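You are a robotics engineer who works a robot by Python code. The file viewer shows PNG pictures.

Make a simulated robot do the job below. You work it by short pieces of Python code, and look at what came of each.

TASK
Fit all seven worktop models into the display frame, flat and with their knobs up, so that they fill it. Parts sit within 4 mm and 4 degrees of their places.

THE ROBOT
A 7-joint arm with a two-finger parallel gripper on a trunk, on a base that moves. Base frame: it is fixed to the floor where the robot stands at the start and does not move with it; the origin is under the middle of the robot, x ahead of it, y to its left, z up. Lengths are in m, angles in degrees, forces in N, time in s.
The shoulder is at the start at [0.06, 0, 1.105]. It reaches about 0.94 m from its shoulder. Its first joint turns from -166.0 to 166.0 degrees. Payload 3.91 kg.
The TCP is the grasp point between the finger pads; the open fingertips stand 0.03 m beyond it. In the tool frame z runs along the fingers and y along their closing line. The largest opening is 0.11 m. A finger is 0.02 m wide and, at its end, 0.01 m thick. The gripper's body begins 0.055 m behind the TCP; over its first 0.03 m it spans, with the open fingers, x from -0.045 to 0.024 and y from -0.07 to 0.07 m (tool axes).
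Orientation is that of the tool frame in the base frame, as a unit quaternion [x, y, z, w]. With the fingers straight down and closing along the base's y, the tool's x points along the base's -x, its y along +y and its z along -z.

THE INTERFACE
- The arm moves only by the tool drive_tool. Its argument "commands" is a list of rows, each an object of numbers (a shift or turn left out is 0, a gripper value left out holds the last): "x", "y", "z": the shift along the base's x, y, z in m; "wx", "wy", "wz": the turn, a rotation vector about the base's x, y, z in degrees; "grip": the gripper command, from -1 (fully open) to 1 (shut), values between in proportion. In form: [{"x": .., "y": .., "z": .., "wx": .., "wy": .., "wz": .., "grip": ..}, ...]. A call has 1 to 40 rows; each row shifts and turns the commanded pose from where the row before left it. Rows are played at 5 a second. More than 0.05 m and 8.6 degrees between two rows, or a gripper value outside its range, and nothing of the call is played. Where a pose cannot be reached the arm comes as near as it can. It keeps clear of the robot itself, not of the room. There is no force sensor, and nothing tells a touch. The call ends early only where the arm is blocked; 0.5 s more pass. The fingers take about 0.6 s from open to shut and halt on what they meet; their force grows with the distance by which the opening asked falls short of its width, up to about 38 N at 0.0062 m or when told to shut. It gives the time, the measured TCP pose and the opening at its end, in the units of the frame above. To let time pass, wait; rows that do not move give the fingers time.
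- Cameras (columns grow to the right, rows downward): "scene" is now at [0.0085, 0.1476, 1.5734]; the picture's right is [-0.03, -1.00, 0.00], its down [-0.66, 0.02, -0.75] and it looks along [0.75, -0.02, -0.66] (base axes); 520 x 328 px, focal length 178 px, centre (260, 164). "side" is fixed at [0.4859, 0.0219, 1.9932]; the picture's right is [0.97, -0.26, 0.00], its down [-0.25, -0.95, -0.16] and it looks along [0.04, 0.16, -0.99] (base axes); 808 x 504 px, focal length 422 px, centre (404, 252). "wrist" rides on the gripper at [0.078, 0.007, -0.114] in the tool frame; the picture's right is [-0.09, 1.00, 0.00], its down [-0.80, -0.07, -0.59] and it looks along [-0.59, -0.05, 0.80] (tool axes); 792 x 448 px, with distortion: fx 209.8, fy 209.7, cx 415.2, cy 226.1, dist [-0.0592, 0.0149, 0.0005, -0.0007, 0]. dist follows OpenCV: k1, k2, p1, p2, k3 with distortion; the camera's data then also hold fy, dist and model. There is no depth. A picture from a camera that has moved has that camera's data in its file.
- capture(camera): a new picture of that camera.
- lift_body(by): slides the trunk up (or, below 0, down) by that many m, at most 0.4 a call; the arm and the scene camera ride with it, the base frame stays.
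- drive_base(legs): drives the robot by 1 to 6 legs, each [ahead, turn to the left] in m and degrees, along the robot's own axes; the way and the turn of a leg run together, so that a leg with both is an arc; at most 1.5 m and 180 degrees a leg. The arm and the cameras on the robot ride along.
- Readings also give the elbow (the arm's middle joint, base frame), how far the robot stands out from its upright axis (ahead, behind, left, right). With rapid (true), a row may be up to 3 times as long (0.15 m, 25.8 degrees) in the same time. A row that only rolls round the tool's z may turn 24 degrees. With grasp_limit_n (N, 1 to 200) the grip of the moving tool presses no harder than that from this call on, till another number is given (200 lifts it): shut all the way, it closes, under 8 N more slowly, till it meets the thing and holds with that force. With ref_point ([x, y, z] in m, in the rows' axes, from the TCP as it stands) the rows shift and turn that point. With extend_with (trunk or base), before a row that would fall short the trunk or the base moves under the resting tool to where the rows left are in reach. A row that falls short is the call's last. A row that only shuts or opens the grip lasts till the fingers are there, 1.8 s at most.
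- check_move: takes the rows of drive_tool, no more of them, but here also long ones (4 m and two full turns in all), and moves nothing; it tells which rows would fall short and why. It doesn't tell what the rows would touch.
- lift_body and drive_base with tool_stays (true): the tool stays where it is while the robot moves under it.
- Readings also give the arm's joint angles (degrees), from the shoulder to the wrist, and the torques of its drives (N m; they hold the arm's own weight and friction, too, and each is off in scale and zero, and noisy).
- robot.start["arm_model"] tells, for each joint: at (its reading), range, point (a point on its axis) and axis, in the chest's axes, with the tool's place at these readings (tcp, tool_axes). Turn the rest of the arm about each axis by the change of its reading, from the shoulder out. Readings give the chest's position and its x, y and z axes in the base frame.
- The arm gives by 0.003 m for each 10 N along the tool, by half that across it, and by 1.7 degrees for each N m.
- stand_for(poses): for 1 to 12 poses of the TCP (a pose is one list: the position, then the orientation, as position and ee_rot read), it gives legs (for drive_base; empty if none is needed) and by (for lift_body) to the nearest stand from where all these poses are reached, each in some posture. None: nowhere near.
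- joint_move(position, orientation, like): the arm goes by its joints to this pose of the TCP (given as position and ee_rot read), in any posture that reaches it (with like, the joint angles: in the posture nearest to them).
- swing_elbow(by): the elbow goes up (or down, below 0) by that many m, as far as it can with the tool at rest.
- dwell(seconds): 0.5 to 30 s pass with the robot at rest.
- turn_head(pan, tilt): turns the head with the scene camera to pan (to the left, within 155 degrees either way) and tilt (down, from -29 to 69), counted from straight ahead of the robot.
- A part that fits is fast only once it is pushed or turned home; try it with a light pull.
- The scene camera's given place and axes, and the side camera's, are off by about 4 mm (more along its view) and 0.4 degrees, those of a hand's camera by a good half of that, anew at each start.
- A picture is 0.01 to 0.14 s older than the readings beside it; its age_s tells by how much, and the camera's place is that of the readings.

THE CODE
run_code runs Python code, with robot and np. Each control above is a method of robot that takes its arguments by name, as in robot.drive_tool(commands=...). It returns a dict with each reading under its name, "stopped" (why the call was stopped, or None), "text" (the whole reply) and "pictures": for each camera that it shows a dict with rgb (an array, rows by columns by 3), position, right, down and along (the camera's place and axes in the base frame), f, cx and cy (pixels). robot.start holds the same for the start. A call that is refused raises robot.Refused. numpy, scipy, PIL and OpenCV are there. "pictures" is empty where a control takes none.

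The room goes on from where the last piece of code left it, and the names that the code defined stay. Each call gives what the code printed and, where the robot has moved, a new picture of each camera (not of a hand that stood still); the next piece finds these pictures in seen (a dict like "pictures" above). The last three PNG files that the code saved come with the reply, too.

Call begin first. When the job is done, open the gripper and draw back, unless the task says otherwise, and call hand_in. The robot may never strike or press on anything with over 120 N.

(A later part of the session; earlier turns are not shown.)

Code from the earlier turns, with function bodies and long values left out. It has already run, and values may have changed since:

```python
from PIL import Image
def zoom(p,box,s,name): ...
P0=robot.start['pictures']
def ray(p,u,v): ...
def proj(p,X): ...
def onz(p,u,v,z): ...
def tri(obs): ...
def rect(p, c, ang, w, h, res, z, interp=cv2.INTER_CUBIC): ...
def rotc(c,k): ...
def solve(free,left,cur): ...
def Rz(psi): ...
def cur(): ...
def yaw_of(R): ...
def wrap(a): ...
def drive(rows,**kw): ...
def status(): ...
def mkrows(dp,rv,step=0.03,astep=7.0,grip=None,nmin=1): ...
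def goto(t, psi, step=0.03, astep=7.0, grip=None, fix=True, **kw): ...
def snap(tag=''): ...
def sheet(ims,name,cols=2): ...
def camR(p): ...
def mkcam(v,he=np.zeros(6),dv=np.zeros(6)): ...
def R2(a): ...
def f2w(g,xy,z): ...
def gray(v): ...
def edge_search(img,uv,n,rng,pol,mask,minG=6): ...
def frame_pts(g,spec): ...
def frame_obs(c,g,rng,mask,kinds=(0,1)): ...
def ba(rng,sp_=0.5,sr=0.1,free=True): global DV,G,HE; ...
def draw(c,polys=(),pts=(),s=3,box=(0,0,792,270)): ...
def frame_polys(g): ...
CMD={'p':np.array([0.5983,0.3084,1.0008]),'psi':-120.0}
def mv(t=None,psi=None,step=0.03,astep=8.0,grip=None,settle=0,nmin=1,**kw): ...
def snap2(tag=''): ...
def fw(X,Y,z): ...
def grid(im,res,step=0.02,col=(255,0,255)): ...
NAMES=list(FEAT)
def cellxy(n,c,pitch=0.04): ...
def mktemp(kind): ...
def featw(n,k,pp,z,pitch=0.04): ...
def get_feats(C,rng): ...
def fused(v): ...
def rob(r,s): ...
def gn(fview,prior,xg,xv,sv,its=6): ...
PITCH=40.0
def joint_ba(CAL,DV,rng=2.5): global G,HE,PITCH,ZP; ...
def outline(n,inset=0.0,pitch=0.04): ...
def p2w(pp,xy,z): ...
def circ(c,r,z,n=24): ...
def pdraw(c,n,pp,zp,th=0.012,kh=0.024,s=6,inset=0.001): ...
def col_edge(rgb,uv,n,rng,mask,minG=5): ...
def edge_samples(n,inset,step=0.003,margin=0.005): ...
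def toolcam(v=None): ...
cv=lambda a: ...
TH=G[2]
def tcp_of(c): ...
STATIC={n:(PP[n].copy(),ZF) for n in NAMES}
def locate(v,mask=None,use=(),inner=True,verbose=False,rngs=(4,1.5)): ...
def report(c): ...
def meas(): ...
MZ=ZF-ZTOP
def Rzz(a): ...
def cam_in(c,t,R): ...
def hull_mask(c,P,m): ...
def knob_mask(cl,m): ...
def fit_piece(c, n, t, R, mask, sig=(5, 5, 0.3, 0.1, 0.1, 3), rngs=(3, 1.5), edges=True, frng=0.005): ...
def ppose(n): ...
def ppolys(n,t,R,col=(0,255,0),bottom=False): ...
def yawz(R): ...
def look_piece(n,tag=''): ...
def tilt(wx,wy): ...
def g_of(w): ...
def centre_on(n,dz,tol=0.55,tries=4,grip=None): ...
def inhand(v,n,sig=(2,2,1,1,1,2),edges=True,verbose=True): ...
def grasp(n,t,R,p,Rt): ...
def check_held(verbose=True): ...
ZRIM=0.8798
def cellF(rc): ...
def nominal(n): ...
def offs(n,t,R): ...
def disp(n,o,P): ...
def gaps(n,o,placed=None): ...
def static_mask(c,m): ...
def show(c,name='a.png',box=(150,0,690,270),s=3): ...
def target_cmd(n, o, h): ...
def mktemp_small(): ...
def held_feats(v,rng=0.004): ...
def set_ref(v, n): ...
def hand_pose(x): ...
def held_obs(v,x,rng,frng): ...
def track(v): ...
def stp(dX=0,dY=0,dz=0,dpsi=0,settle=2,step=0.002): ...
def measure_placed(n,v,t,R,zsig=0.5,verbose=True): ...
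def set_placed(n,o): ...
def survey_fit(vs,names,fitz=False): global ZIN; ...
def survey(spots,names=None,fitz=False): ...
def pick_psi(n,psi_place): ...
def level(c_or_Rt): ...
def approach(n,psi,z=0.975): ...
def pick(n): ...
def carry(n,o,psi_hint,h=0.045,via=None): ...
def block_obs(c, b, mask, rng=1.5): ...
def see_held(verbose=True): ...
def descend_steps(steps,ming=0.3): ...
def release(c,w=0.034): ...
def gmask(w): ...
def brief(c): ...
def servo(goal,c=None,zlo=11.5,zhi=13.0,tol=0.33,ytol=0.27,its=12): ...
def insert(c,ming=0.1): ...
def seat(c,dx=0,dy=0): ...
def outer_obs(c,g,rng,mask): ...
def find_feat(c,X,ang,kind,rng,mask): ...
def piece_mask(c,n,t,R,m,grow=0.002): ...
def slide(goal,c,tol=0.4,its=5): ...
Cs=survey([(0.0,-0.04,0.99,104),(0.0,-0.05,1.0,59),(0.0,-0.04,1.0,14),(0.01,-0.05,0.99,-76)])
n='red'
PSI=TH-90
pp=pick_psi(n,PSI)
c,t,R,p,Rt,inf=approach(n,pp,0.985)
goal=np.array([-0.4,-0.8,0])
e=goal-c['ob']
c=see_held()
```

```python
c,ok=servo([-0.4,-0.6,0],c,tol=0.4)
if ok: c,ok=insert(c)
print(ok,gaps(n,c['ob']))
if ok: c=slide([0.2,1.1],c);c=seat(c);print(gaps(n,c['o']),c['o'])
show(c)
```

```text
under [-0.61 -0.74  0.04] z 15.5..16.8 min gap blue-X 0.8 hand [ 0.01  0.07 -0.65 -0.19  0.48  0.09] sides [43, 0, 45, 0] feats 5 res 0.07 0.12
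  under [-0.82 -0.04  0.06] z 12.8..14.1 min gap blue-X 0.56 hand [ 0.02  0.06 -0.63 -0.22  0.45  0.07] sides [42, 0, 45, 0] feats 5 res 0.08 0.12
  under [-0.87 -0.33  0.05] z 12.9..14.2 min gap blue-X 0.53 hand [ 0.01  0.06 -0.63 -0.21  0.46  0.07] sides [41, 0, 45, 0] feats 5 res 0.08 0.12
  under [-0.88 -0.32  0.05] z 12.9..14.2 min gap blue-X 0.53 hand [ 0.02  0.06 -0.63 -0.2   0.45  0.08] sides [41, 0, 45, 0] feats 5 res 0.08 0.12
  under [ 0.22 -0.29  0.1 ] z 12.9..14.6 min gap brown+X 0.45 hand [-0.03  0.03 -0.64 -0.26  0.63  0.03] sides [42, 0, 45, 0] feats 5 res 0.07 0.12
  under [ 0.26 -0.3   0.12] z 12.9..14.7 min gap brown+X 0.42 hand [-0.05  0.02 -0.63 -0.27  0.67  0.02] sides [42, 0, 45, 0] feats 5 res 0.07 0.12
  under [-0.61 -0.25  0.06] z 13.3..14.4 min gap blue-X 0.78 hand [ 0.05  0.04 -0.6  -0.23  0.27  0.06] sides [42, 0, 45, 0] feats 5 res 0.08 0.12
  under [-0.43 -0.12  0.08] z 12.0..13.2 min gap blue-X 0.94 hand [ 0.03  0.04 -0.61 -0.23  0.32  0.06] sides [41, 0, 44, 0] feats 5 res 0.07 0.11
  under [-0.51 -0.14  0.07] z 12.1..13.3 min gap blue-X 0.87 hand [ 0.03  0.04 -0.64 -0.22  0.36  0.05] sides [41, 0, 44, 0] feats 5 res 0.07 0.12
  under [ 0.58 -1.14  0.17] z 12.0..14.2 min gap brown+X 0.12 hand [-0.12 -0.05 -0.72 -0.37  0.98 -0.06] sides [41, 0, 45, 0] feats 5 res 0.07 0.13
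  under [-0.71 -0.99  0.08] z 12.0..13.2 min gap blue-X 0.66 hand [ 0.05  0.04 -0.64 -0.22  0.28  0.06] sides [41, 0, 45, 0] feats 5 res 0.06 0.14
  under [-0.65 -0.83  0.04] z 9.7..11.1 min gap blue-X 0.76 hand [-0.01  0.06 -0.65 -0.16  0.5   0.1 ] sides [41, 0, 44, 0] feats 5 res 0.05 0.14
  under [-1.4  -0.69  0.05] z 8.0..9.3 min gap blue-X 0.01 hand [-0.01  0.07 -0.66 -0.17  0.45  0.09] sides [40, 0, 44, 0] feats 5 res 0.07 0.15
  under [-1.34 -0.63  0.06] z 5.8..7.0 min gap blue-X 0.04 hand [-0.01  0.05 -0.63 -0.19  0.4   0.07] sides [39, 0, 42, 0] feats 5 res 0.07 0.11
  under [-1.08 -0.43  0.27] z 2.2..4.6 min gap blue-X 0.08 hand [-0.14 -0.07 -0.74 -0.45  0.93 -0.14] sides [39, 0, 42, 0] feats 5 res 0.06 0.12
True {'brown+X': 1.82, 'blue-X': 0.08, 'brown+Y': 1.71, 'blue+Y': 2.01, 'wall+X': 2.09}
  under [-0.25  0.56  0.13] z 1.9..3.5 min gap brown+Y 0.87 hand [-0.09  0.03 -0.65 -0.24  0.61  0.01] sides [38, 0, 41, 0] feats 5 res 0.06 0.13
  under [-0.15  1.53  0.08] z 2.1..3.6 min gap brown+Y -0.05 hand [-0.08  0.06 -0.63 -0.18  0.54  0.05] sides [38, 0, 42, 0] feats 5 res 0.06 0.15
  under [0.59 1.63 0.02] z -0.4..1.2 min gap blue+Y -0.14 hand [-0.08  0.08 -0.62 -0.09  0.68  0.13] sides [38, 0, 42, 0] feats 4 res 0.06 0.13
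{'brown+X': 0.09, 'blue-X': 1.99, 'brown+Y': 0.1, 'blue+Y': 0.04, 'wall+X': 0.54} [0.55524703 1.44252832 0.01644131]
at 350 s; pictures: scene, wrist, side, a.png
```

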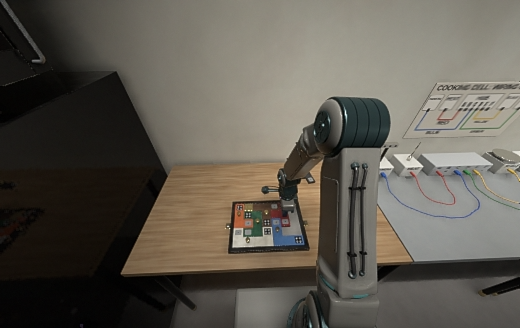

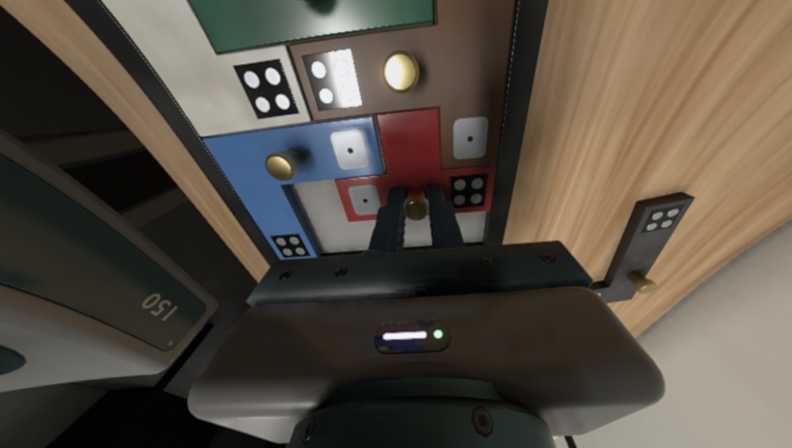

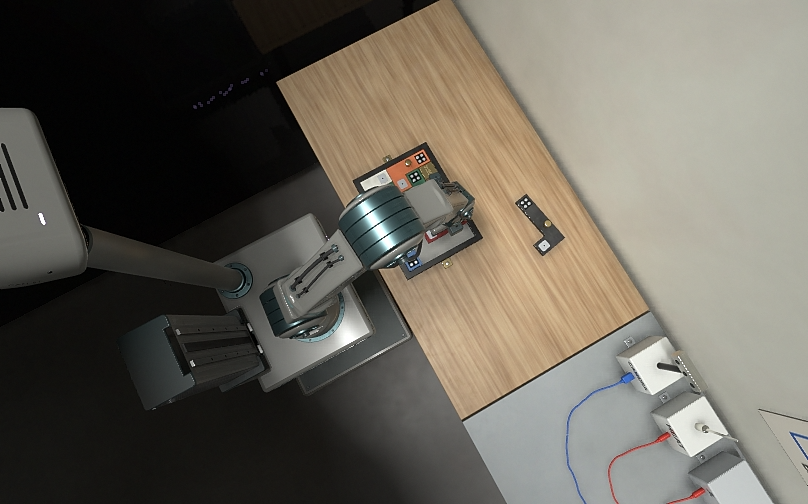

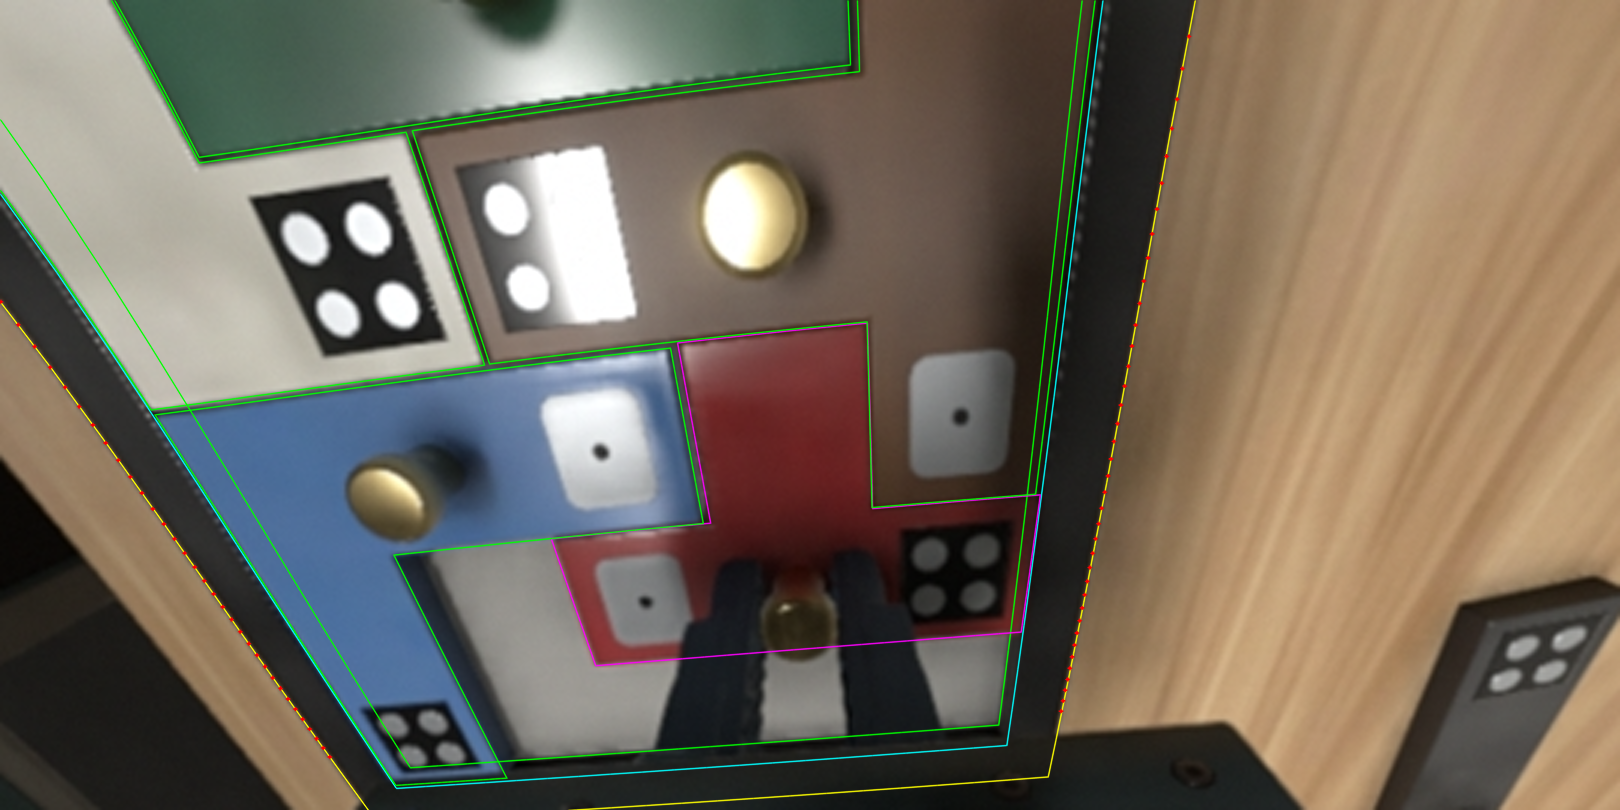

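```python
release(c)
Cs=survey([(0.03,-0.08,0.99,-76),(0.03,-0.05,1.0,14),(0.02,-0.05,1.0,59),(0.01,-0.05,0.99,104)]);status()
show(Cs[1],'b.png')
n='black';PSI=TH-90;pp=pick_psi(n,PSI)+360;print(pp)
print(gaps(n,np.zeros(3)))
c,t,R,p,Rt,inf=approach(n,pp,0.985)
Image.fromarray(draw(c,ppolys(n,t,R),[(inf['uv'],(255,0,0))],4,(230,30,630,270))).save('a.png')
```

```text
opening 0.034
z 879.98 marks [5, 10, 8, 6] res [0.07 0.08 0.07 0.07] [0.13 0.15 0.15 0.13]
  white [-0.59  0.73  0.02] sd [0.1  0.13 0.06] {'wall-X': 0.49, 'wall+Y': 0.35, 'blue-Y': 1.17, 'green+X': 0.61, 'orange+X': 0.82, 'green-Y': 1.06, 'brown+X': 1.46, 'green+Y': 0.92}
  orange [-0.71  0.68  0.2 ] sd [0.14 0.13 0.11] {'wall+Y': 0.21, 'green-Y': 0.78, 'white-X': 0.82, 'green+X': 0.55, 'green-X': 1.34, 'wall+X': 1.74, 'block-Y': 1.75}
  green [-0.93  0.7   0.05] sd [0.13 0.12 0.13] {'brown+X': 1.77, 'brown-Y': 1.14, 'orange+X': 1.34, 'white-X': 0.61, 'white+Y': 1.06, 'block+X': 1.95, 'orange-X': 0.55, 'orange+Y': 0.78, 'white-Y': 0.92}
  brown [-0.06  0.57  0.12] sd [0.09 0.09 0.08] {'wall+X': 1.04, 'red-X': 0.31, 'red-Y': 0.16, 'white-X': 1.46, 'green+Y': 1.14, 'blue-Y': 0.88, 'green-X': 1.77, 'block+Y': 0.31}
  blue [-0.61  0.57  0.01] sd [0.08 0.1  0.07] {'wall-X': 0.48, 'white+Y': 1.17, 'red+X': 2.29, 'brown+Y': 0.88, 'red-Y': 0.21, 'wall-Y': 1.65}
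  red [0.7  1.38 0.03] sd [0.08 0.08 0.08] {'brown+X': 0.31, 'blue-X': 2.29, 'brown+Y': 0.16, 'blue+Y': 0.21, 'wall+X': 0.39}
t 360.9 p [0.6184 0.2588 0.9892] yaw 104.22 tilt [0.14 0.18] open 0.034 q [38.7, 26.7, 56.9, 128.6, -34.7, 41.2, -47.9] chestz 1.1055
24.374304077946306
{'wall+X': 1.1, 'red+Y': 2.34, 'wall-Y': 1.1, 'blue-X': 1.59, 'red+X': 1.69, 'blue+Y': 1.56}
black feats [0, 1] edges 125 res 0.21 [-0.07 -0.03  0.12 -0.02] x [ 0.86 -0.73 -0.3   0.03  0.03  0.04]
 knob-tcp (mm) [  1.42  -2.93 -64.86] piece yaw 24.41 tool yaw 24.34 tool tilt [0.36 0.08]
t 364.5 p [0.921  0.1736 0.9374] yaw 24.35 tilt [0.34 0.07] open 0.036 q [22.5, 57.7, 28.1, 67.0, -27.0, 61.0, -3.5] chestz 1.1053
at 364 s; pictures: scene, wrist, side, b.png, a.png
```

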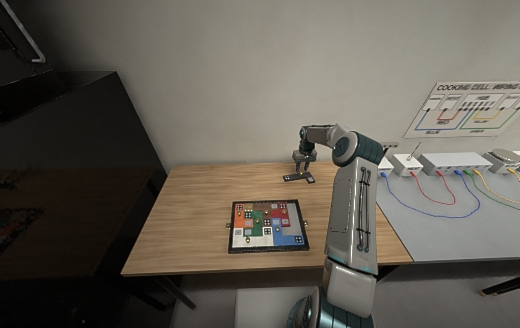

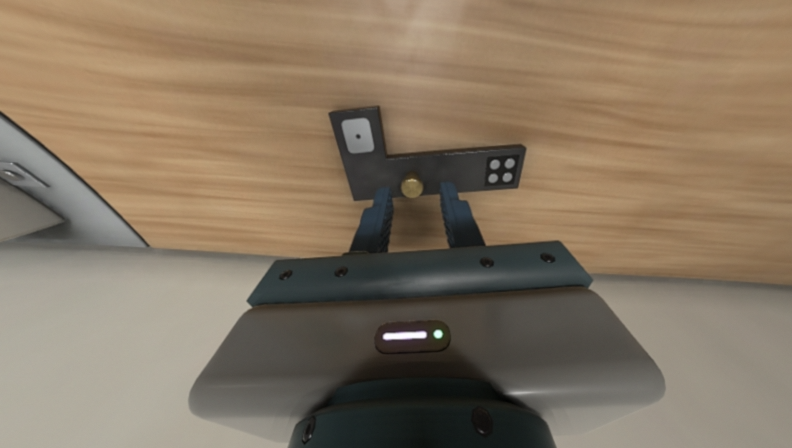

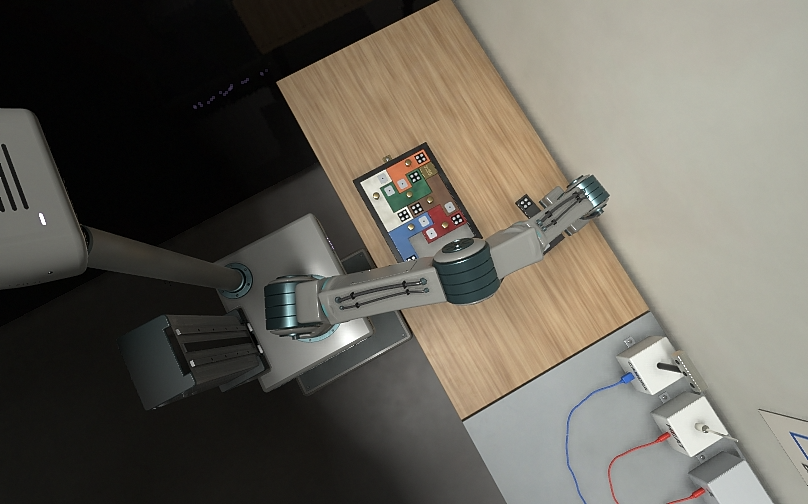

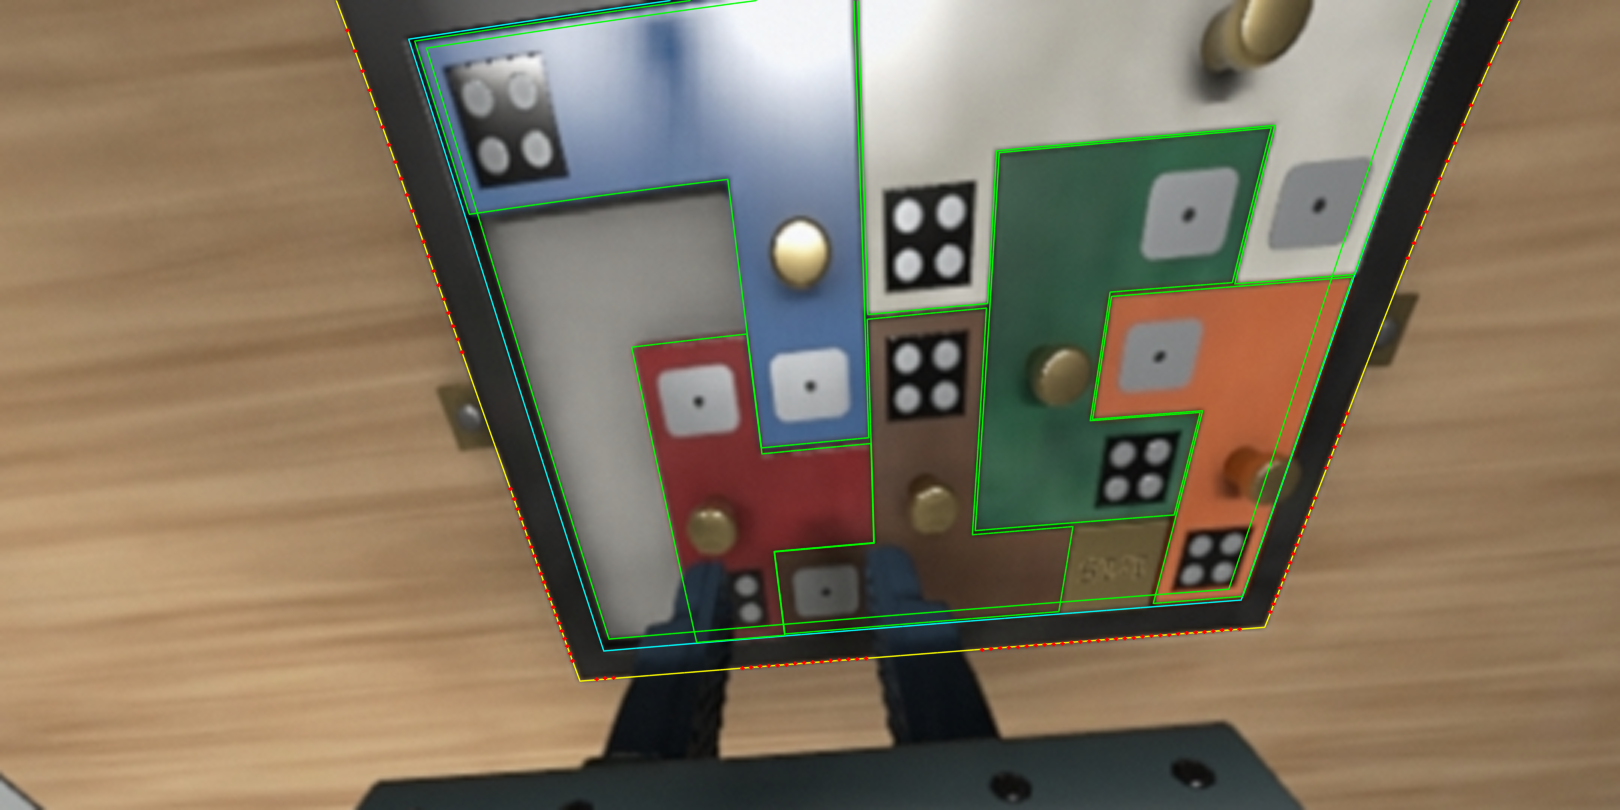

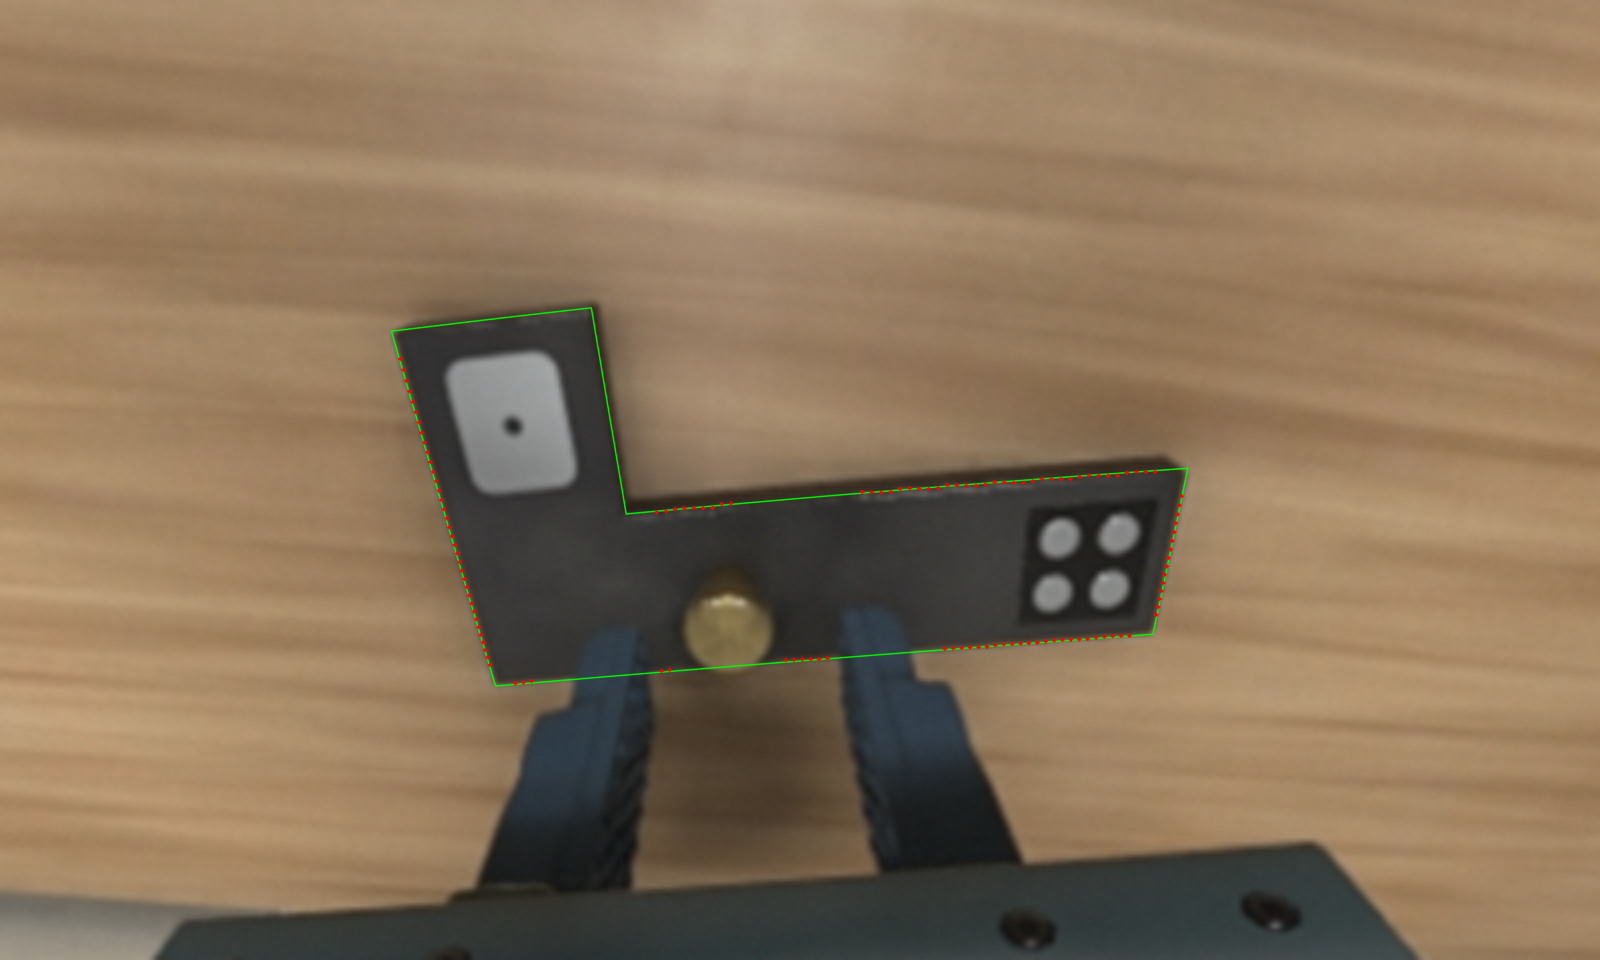

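```python
v=pick(n)
mv(CMD['p']+[0,0,0.003])
goal=np.array([-0.25,0.35,0])
c=carry(n,goal,PSI,via=[(fw(0.2,-0.2,0),pp-30),(fw(0.08,-0.18,0),PSI)])
e=goal-c['ob'];stp(e[0],e[1],-(c['zb'].min()-16),e[2],step=0.008);c=see_held();show(c)
```

```text
black feats [0, 1] edges 126 res 0.20 [-0.07 -0.03  0.12 -0.02] x [ 0.    0.   -0.31  0.03  0.03  0.  ]
 knob-tcp (mm) [  1.42  -2.93 -64.86] piece yaw 24.42 tool yaw 24.34 tool tilt [0.36 0.08]
black feats [0, 1] edges 125 res 0.22 [-0.09 -0.05  0.13 -0.01] x [ 0.01 -0.12  0.25  0.04  0.04 -0.  ]
 knob-tcp (mm) [ -0.96  -0.41 -58.49] piece yaw 24.41 tool yaw 24.34 tool tilt [0.35 0.05]
black feats [0, 1] edges 125 res 0.25 [-0.09 -0.05  0.14 -0.01] x [-1.27  0.05  0.01  0.04  0.04  0.02]
 knob-tcp (mm) [ -0.4   -0.06 -58.06] piece yaw 24.44 tool yaw 24.36 tool tilt [0.3  0.06]
black feats [0, 1] edges 126 res 0.24 [-0.09 -0.    0.14  0.01] x [-0.77 -0.51  0.23  0.05  0.05  0.02]
 knob-tcp (mm) [  0.33   0.1  -31.91] piece yaw 24.44 tool yaw 24.41 tool tilt [0.33 0.12]
opening 0.0169
ref black feats [0, 1] edges 133 res 0.27 [-0.1  -0.02  0.14 -0.01] x [-0.09  0.04  0.28  0.03  0.04  0.01] [-0.06  0.01 31.72] [-0.39 -0.07] [0, 1]
0.0169 hand x [-0.14 -0.01  0.12 -0.11  0.68  0.03] marks {0: 0.98, 1: 0.99} res [-0.03 -0.04  0.05 -0.02] edges 88 0.15
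0.0169 hand x [-0.13 -0.01  0.12 -0.1   0.59  0.02] marks {0: 0.98, 1: 0.99} res [-0.03 -0.04  0.05 -0.01] edges 88 0.14
0.0169 hand x [-0.13 -0.01  0.1  -0.1   0.62  0.02] marks {0: 0.98, 1: 0.99} res [-0.03 -0.04  0.06 -0.01] edges 88 0.15
t 380.0 p [0.6275 0.1891 0.9603] yaw -75.62 tilt [ 0.02 -0.16] open 0.0169 q [6.3, 19.0, 6.0, 131.9, -4.5, 29.3, 92.7] chestz 1.1046
off [ 1.56  1.83 -0.06] under [1.57 1.95] bottom-floor 48.2..49.2 {'wall+X': -0.49, 'red+Y': 0.37, 'wall-Y': 2.95, 'blue-X': 3.14, 'red+X': 0.06, 'blue+Y': -0.45}
     sides [25, 0, 24, 7] feats 4 res 0.05 0.04 dv [-0.05 -0.27 -0.59 -0.03  0.01 -0.03] | hand x [-0.16  0.06 -0.   -0.03  0.53  0.06] marks {0: 0.96, 1: 0.98} res [-0.05 -0.05  0.01 -0.01] edges 82 0.14 tcp-cmd [ 1.3  2.1 -2.7]
off [-1.05  1.64  0.09] under [-1.03  1.55] bottom-floor 15.0..16.0 {'wall+X': 2.1, 'red+Y': 0.71, 'wall-Y': 2.56, 'blue-X': 0.49, 'red+X': 2.77, 'blue+Y': 0.06}
     sides [33, 0, 34, 32] feats 5 res 0.09 0.08 dv [-0.3   0.52  0.28 -0.06 -0.   -0.05] | hand x [ 0.11 -0.07 -0.26 -0.11 -0.59 -0.06] marks {0: 0.97, 1: 0.98} res [0.04 0.04 0.01 0.01] edges 66 0.22 tcp-cmd [ 0.3  3.3 -3.7]
at 382 s; pictures: scene, wrist, side, a.png
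```

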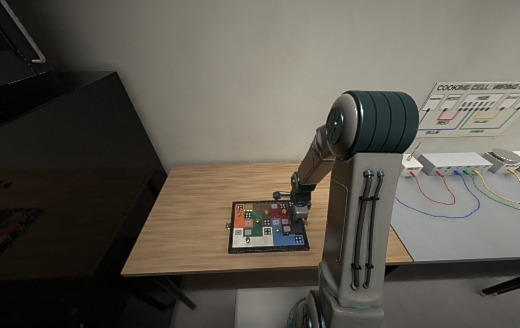

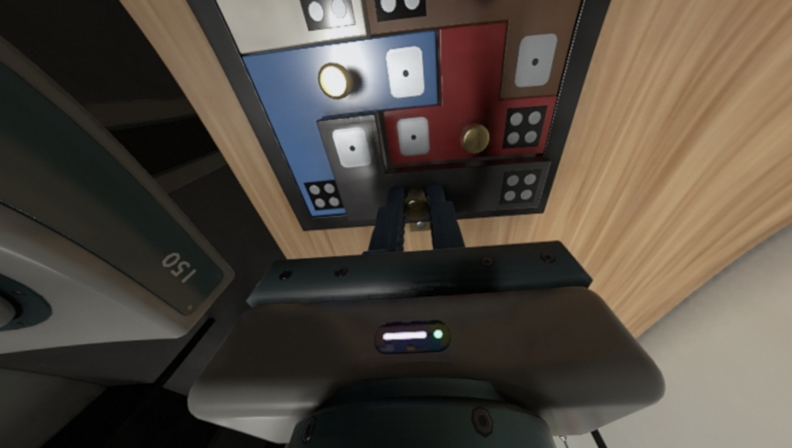

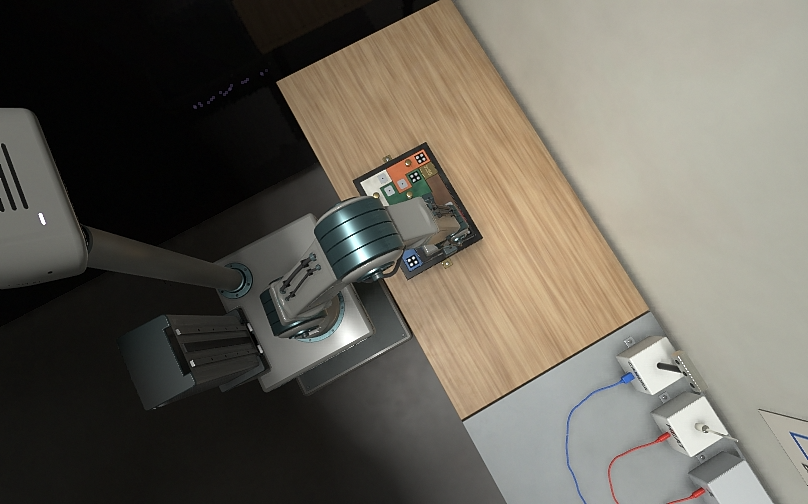

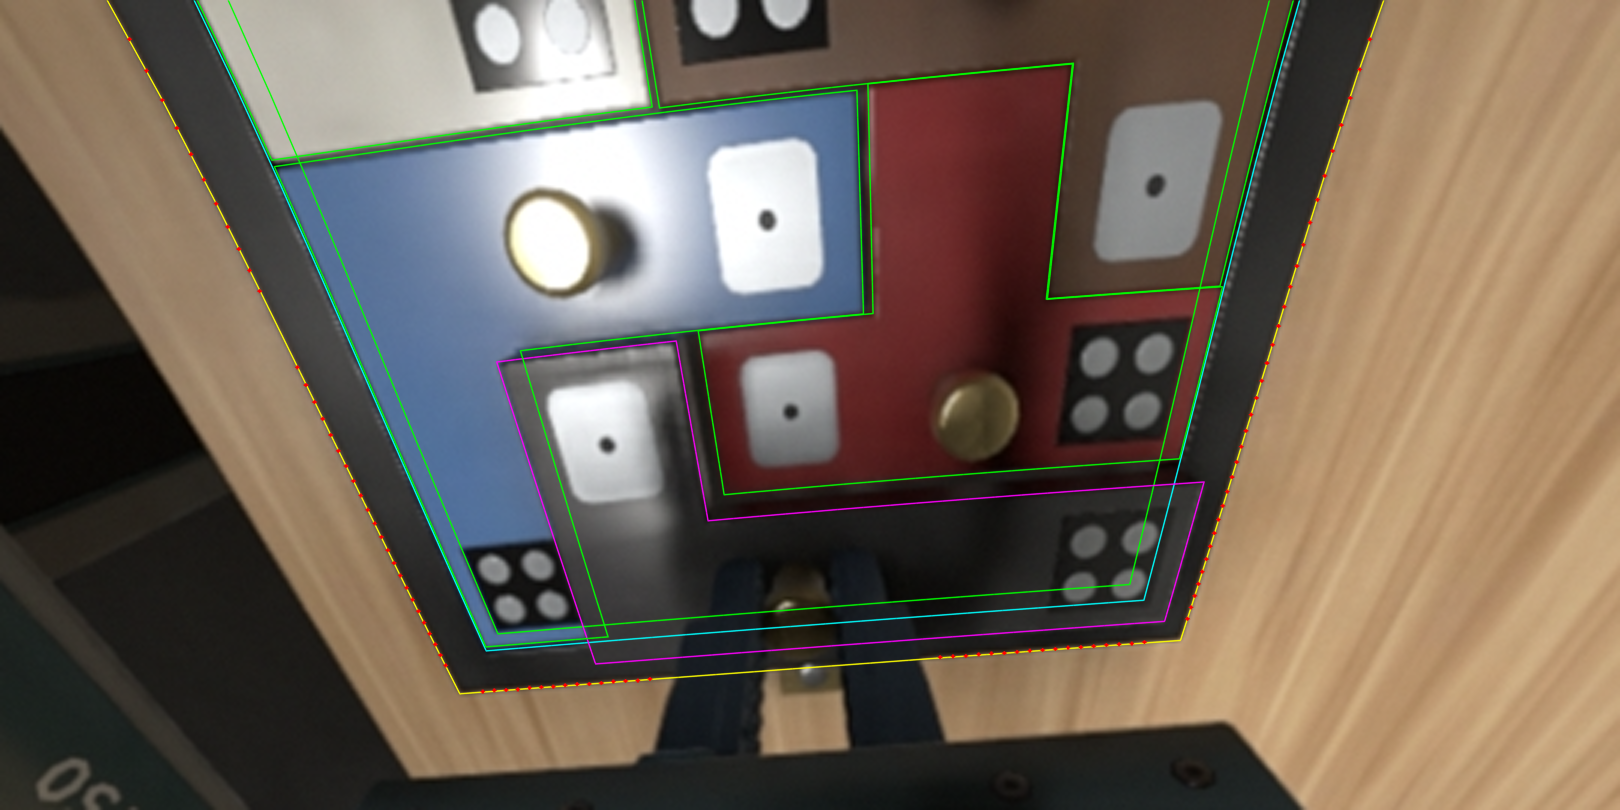

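```python
c,ok=servo(goal,c,tol=0.45)
if ok: c,ok=insert(c)
print(ok,gaps(n,c['ob']))
if ok: c=seat(c);print(gaps(n,c['o']),c['o'])
show(c)
```

```text
under [-1.03  1.55  0.09] z 15.0..16.0 min gap blue+Y 0.06 hand [ 0.11 -0.07 -0.26 -0.11 -0.59 -0.06] sides [33, 0, 34, 32] feats 5 res 0.09 0.08
  under [-0.53  0.47  0.07] z 12.8..13.7 min gap blue-X 1.01 hand [ 0.08 -0.06 -0.24 -0.11 -0.49 -0.05] sides [33, 0, 37, 33] feats 5 res 0.07 0.07
  under [-0.3   0.27  0.06] z 10.5..11.3 min gap blue-X 1.25 hand [ 0.03 -0.07 -0.16 -0.17 -0.34 -0.05] sides [33, 0, 37, 33] feats 5 res 0.07 0.08
  under [-0.23  0.33  0.05] z 9.5..10.2 min gap blue+Y 1.26 hand [ 0.04 -0.06 -0.19 -0.14 -0.36 -0.04] sides [33, 0, 37, 33] feats 5 res 0.08 0.09
code12:30: RuntimeWarning: invalid value encountered in cast
  ok&=mask[np.clip(e[:,1].round().astype(int),0,H-1),np.clip(e[:,0].round().astype(int),0,W-1)]==0
  under [-1.    0.37  0.06] z 6.0..7.0 min gap blue-X 0.54 hand [ 0.07 -0.06 -0.21 -0.13 -0.51 -0.05] sides [33, 0, 36, 32] feats 5 res 0.08 0.09
  under [-0.63 -0.72  0.07] z 3.1..4.2 min gap wall-Y 0.31 hand [ 0.06 -0.06 -0.21 -0.14 -0.51 -0.06] sides [32, 0, 36, 33] feats 5 res 0.06 0.08
True {'wall+X': 1.71, 'red+Y': 3.0, 'wall-Y': 0.31, 'blue-X': 0.9, 'red+X': 2.37, 'blue+Y': 2.31}
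  under [-1.46  0.01  0.07] z 0.7..1.7 min gap blue-X 0.08 hand [ 0.13 -0.   -0.39  0.03 -0.66 -0.02] sides [32, 0, 36, 32] feats 5 res 0.07 0.11
  under [-1.38 -0.04  0.05] z -0.3..1.0 min gap blue-X 0.18 hand [ 0.21  0.02 -0.52  0.14 -0.94 -0.03] sides [32, 0, 36, 32] feats 5 res 0.05 0.10
{'wall+X': 2.43, 'red+Y': 2.2, 'wall-Y': 1.17, 'blue-X': 0.22, 'red+X': 3.07, 'blue+Y': 1.47} [-1.34400106  0.12146273  0.0476929 ]
at 388 s; pictures: scene, wrist, side, a.png
```

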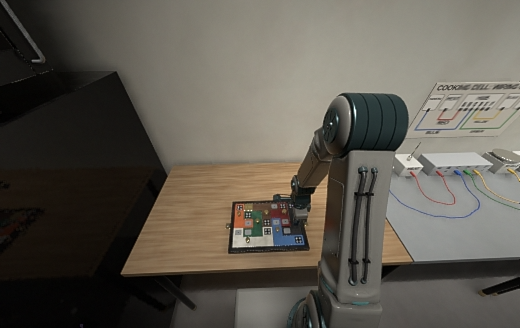

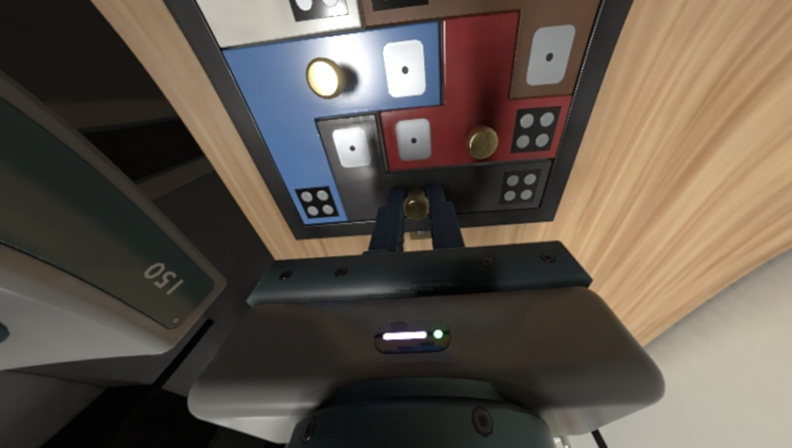

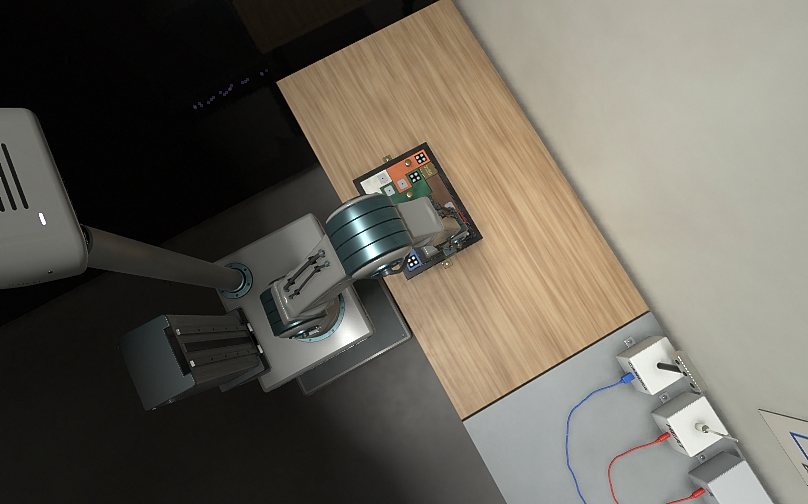

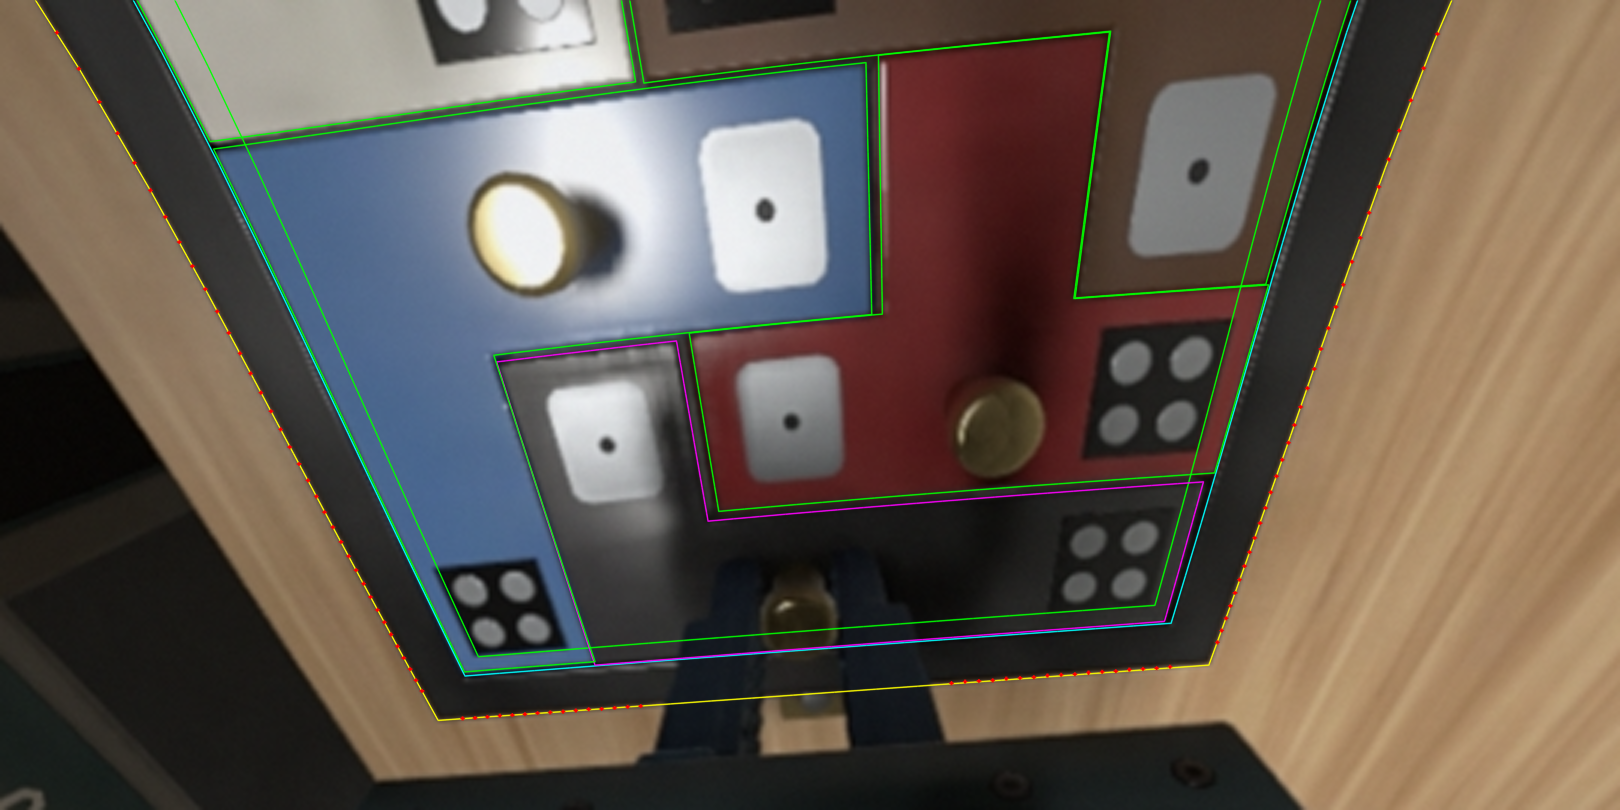

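```python
stp(1.1,0,0);c=see_held(False);brief(c)
release(c)
Cs=survey([(0.0,-0.1,0.99,-76),(0.0,0.05,0.99,-76),(0.06,0.07,1.0,14),(0.06,-0.08,1.0,14),(0.0,0.0,1.02,14),(0.01,-0.08,0.99,104),(0.01,0.06,0.99,104),(0.03,0.0,1.04,50)]);status()
for nm in NAMES:
    out=[]
    for k in (0,1):
        pp_,z=STATIC[nm];Y=featw(nm,k,pp_,z,PITCH*1e-3);ob=[]
        for c_ in Cs:
            m=gmask(c_['opening']);static_mask(c_,m);r=find_feat(c_,Y,pp_[2],k,0.003,m)
            if r is not None and r[1]>0.85: ob.append((c_,*r[0]))
        X,_=tri(ob);out.append((len(ob),round((X[2]-MZ-ZRIM)*1e3,2)))
    print(nm,'views, top minus rim (mm):',out)
Image.fromarray(rect(Cs[4],fw(0,0,0),TH,0.38,0.28,0.0003,0.880)).save('a.png')
```

```text
under [-0.2   0.91  0.09] z -0.7..0.7 min gap blue+Y 0.69 hand [ 0.11 -0.08 -0.2  -0.12 -0.81 -0.08] sides [32, 0, 36, 32] feats 5 res 0.07 0.10
opening 0.034
z 879.98 marks [8, 7, 13, 12, 12, 8, 5, 11] res [0.08 0.08 0.06 0.06 0.08 0.09 0.12 0.1 ] [0.12 0.22 0.18 0.16 0.15 0.16 0.33 0.14]
  white [-0.54  0.81  0.  ] sd [0.06 0.08 0.04] {'wall-X': 0.55, 'wall+Y': 0.28, 'blue-Y': 1.19, 'green+X': 0.57, 'orange+X': 0.83, 'green-Y': 1.09, 'brown+X': 1.52, 'green+Y': 0.85}
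  orange [-0.66  0.7   0.16] sd [0.08 0.06 0.06] {'wall+Y': 0.23, 'green-Y': 0.81, 'white-X': 0.83, 'green+X': 0.59, 'green-X': 1.37, 'wall+X': 1.7, 'block-Y': 1.76}
  green [-0.88  0.76  0.09] sd [0.07 0.07 0.06] {'brown+X': 1.79, 'brown-Y': 1.18, 'orange+X': 1.37, 'white-X': 0.57, 'white+Y': 1.09, 'block+X': 1.91, 'orange-X': 0.59, 'orange+Y': 0.81, 'white-Y': 0.85}
  brown [0.03 0.63 0.14] sd [0.05 0.07 0.05] {'wall+X': 0.93, 'red-X': 0.44, 'red-Y': 0.33, 'white-X': 1.52, 'green+Y': 1.18, 'blue-Y': 0.97, 'green-X': 1.79, 'block+Y': 0.23}
  blue [-0.64  0.54 -0.07] sd [0.06 0.07 0.05] {'wall-X': 0.33, 'white+Y': 1.19, 'red+X': 2.24, 'brown+Y': 0.97, 'red-Y': 0.21, 'black-Y': 0.32, 'black+X': 1.47, 'wall-Y': 1.67}
  red [0.72 1.28 0.08] sd [0.06 0.07 0.06] {'brown+X': 0.44, 'blue-X': 2.24, 'brown+Y': 0.33, 'black-X': 1.88, 'blue+Y': 0.21, 'black-Y': 1.0, 'wall+X': 0.36}
  black [-0.24  1.18 -0.05] sd [0.07 0.06 0.04] {'wall+X': 1.33, 'red+Y': 1.0, 'wall-Y': 2.2, 'blue-X': 1.47, 'red+X': 1.88, 'blue+Y': 0.32}
t 406.9 p [0.6246 0.3136 1.0379] yaw 49.90 tilt [0.21 0.35] open 0.034 q [19.7, 18.3, 41.5, 120.7, -16.6, 46.2, -4.3] chestz 1.1042
blue views, top minus rim (mm): [(3, np.float64(0.02)), (8, np.float64(0.27))]
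red views, top minus rim (mm): [(5, np.float64(0.18)), (6, np.float64(0.25))]
orange views, top minus rim (mm): [(4, np.float64(0.09)), (6, np.float64(0.18))]
black views, top minus rim (mm): [(5, np.float64(0.32)), (6, np.float64(0.38))]
brown views, top minus rim (mm): [(8, np.float64(-0.11)), (6, np.float64(0.4))]
white views, top minus rim (mm): [(4, np.float64(-0.12)), (5, np.float64(0.3))]
green views, top minus rim (mm): [(4, np.float64(-0.03)), (6, np.float64(0.39))]
at 407 s; pictures: scene, wrist, side, a.png
```

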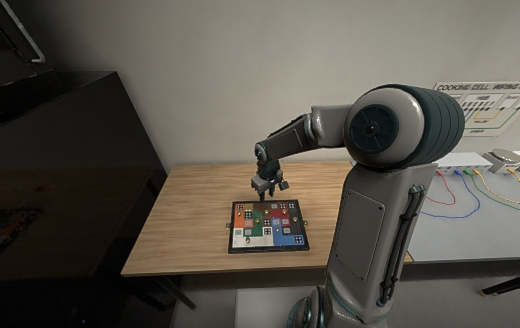

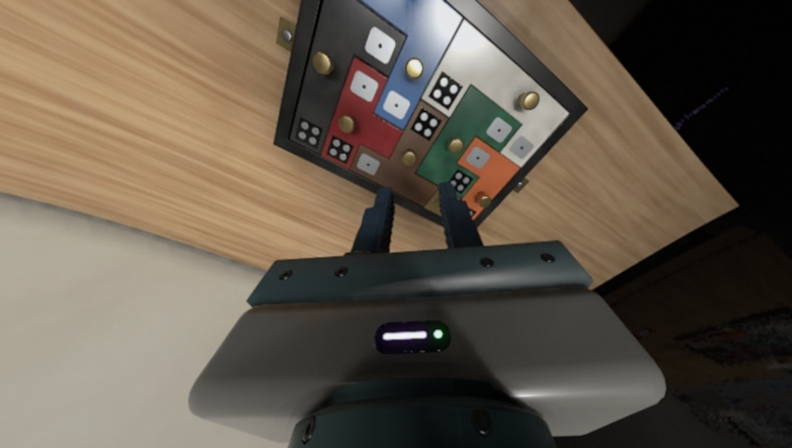

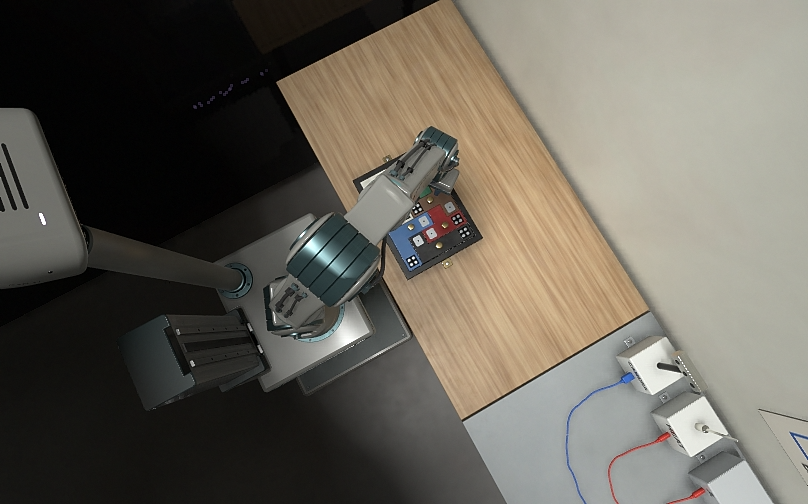

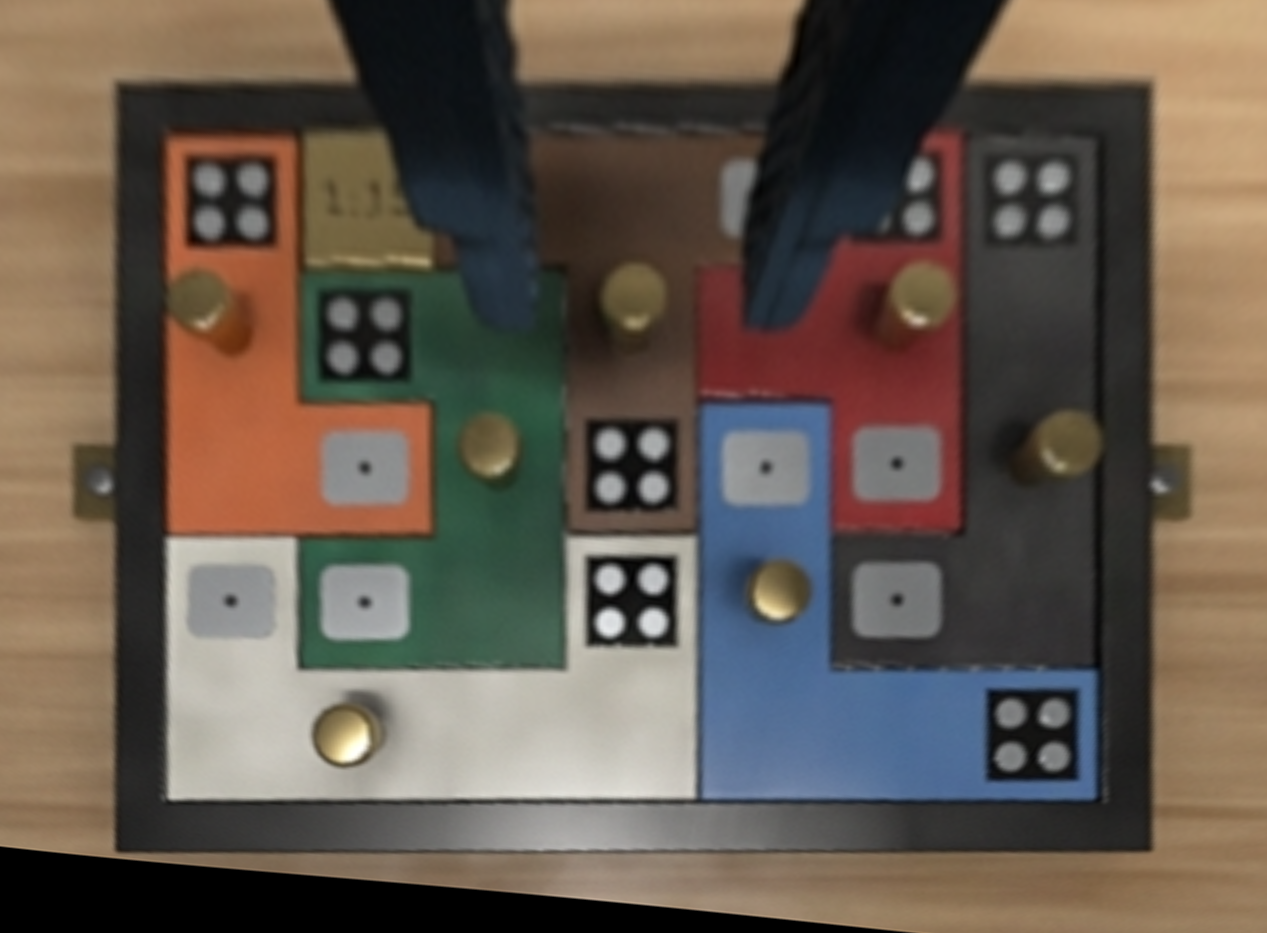

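```python
mv(CMD['p']+[0,0,0.1],grip=-1)
mv([0.60,0.0,1.16],14,settle=2);robot.dwell(seconds=2);status()
s=robot.capture(camera='side')['pictures']['side']
sheet([P0['side']['rgb'],s['rgb']],'a.png')
Image.fromarray(rect(s,(0.598,0.308),14.3,0.42,0.32,0.0005,0.878)).save('b.png')
```

```text
t 411.0 p [0.6005 0.0031 1.1569] yaw 14.14 tilt [0.31 0.27] open 0.1098 q [50.3, -3.7, 17.5, 120.6, 1.6, 62.7, -33.9] chestz 1.1044
at 413 s; pictures: scene, wrist, side, a.png, b.png
```

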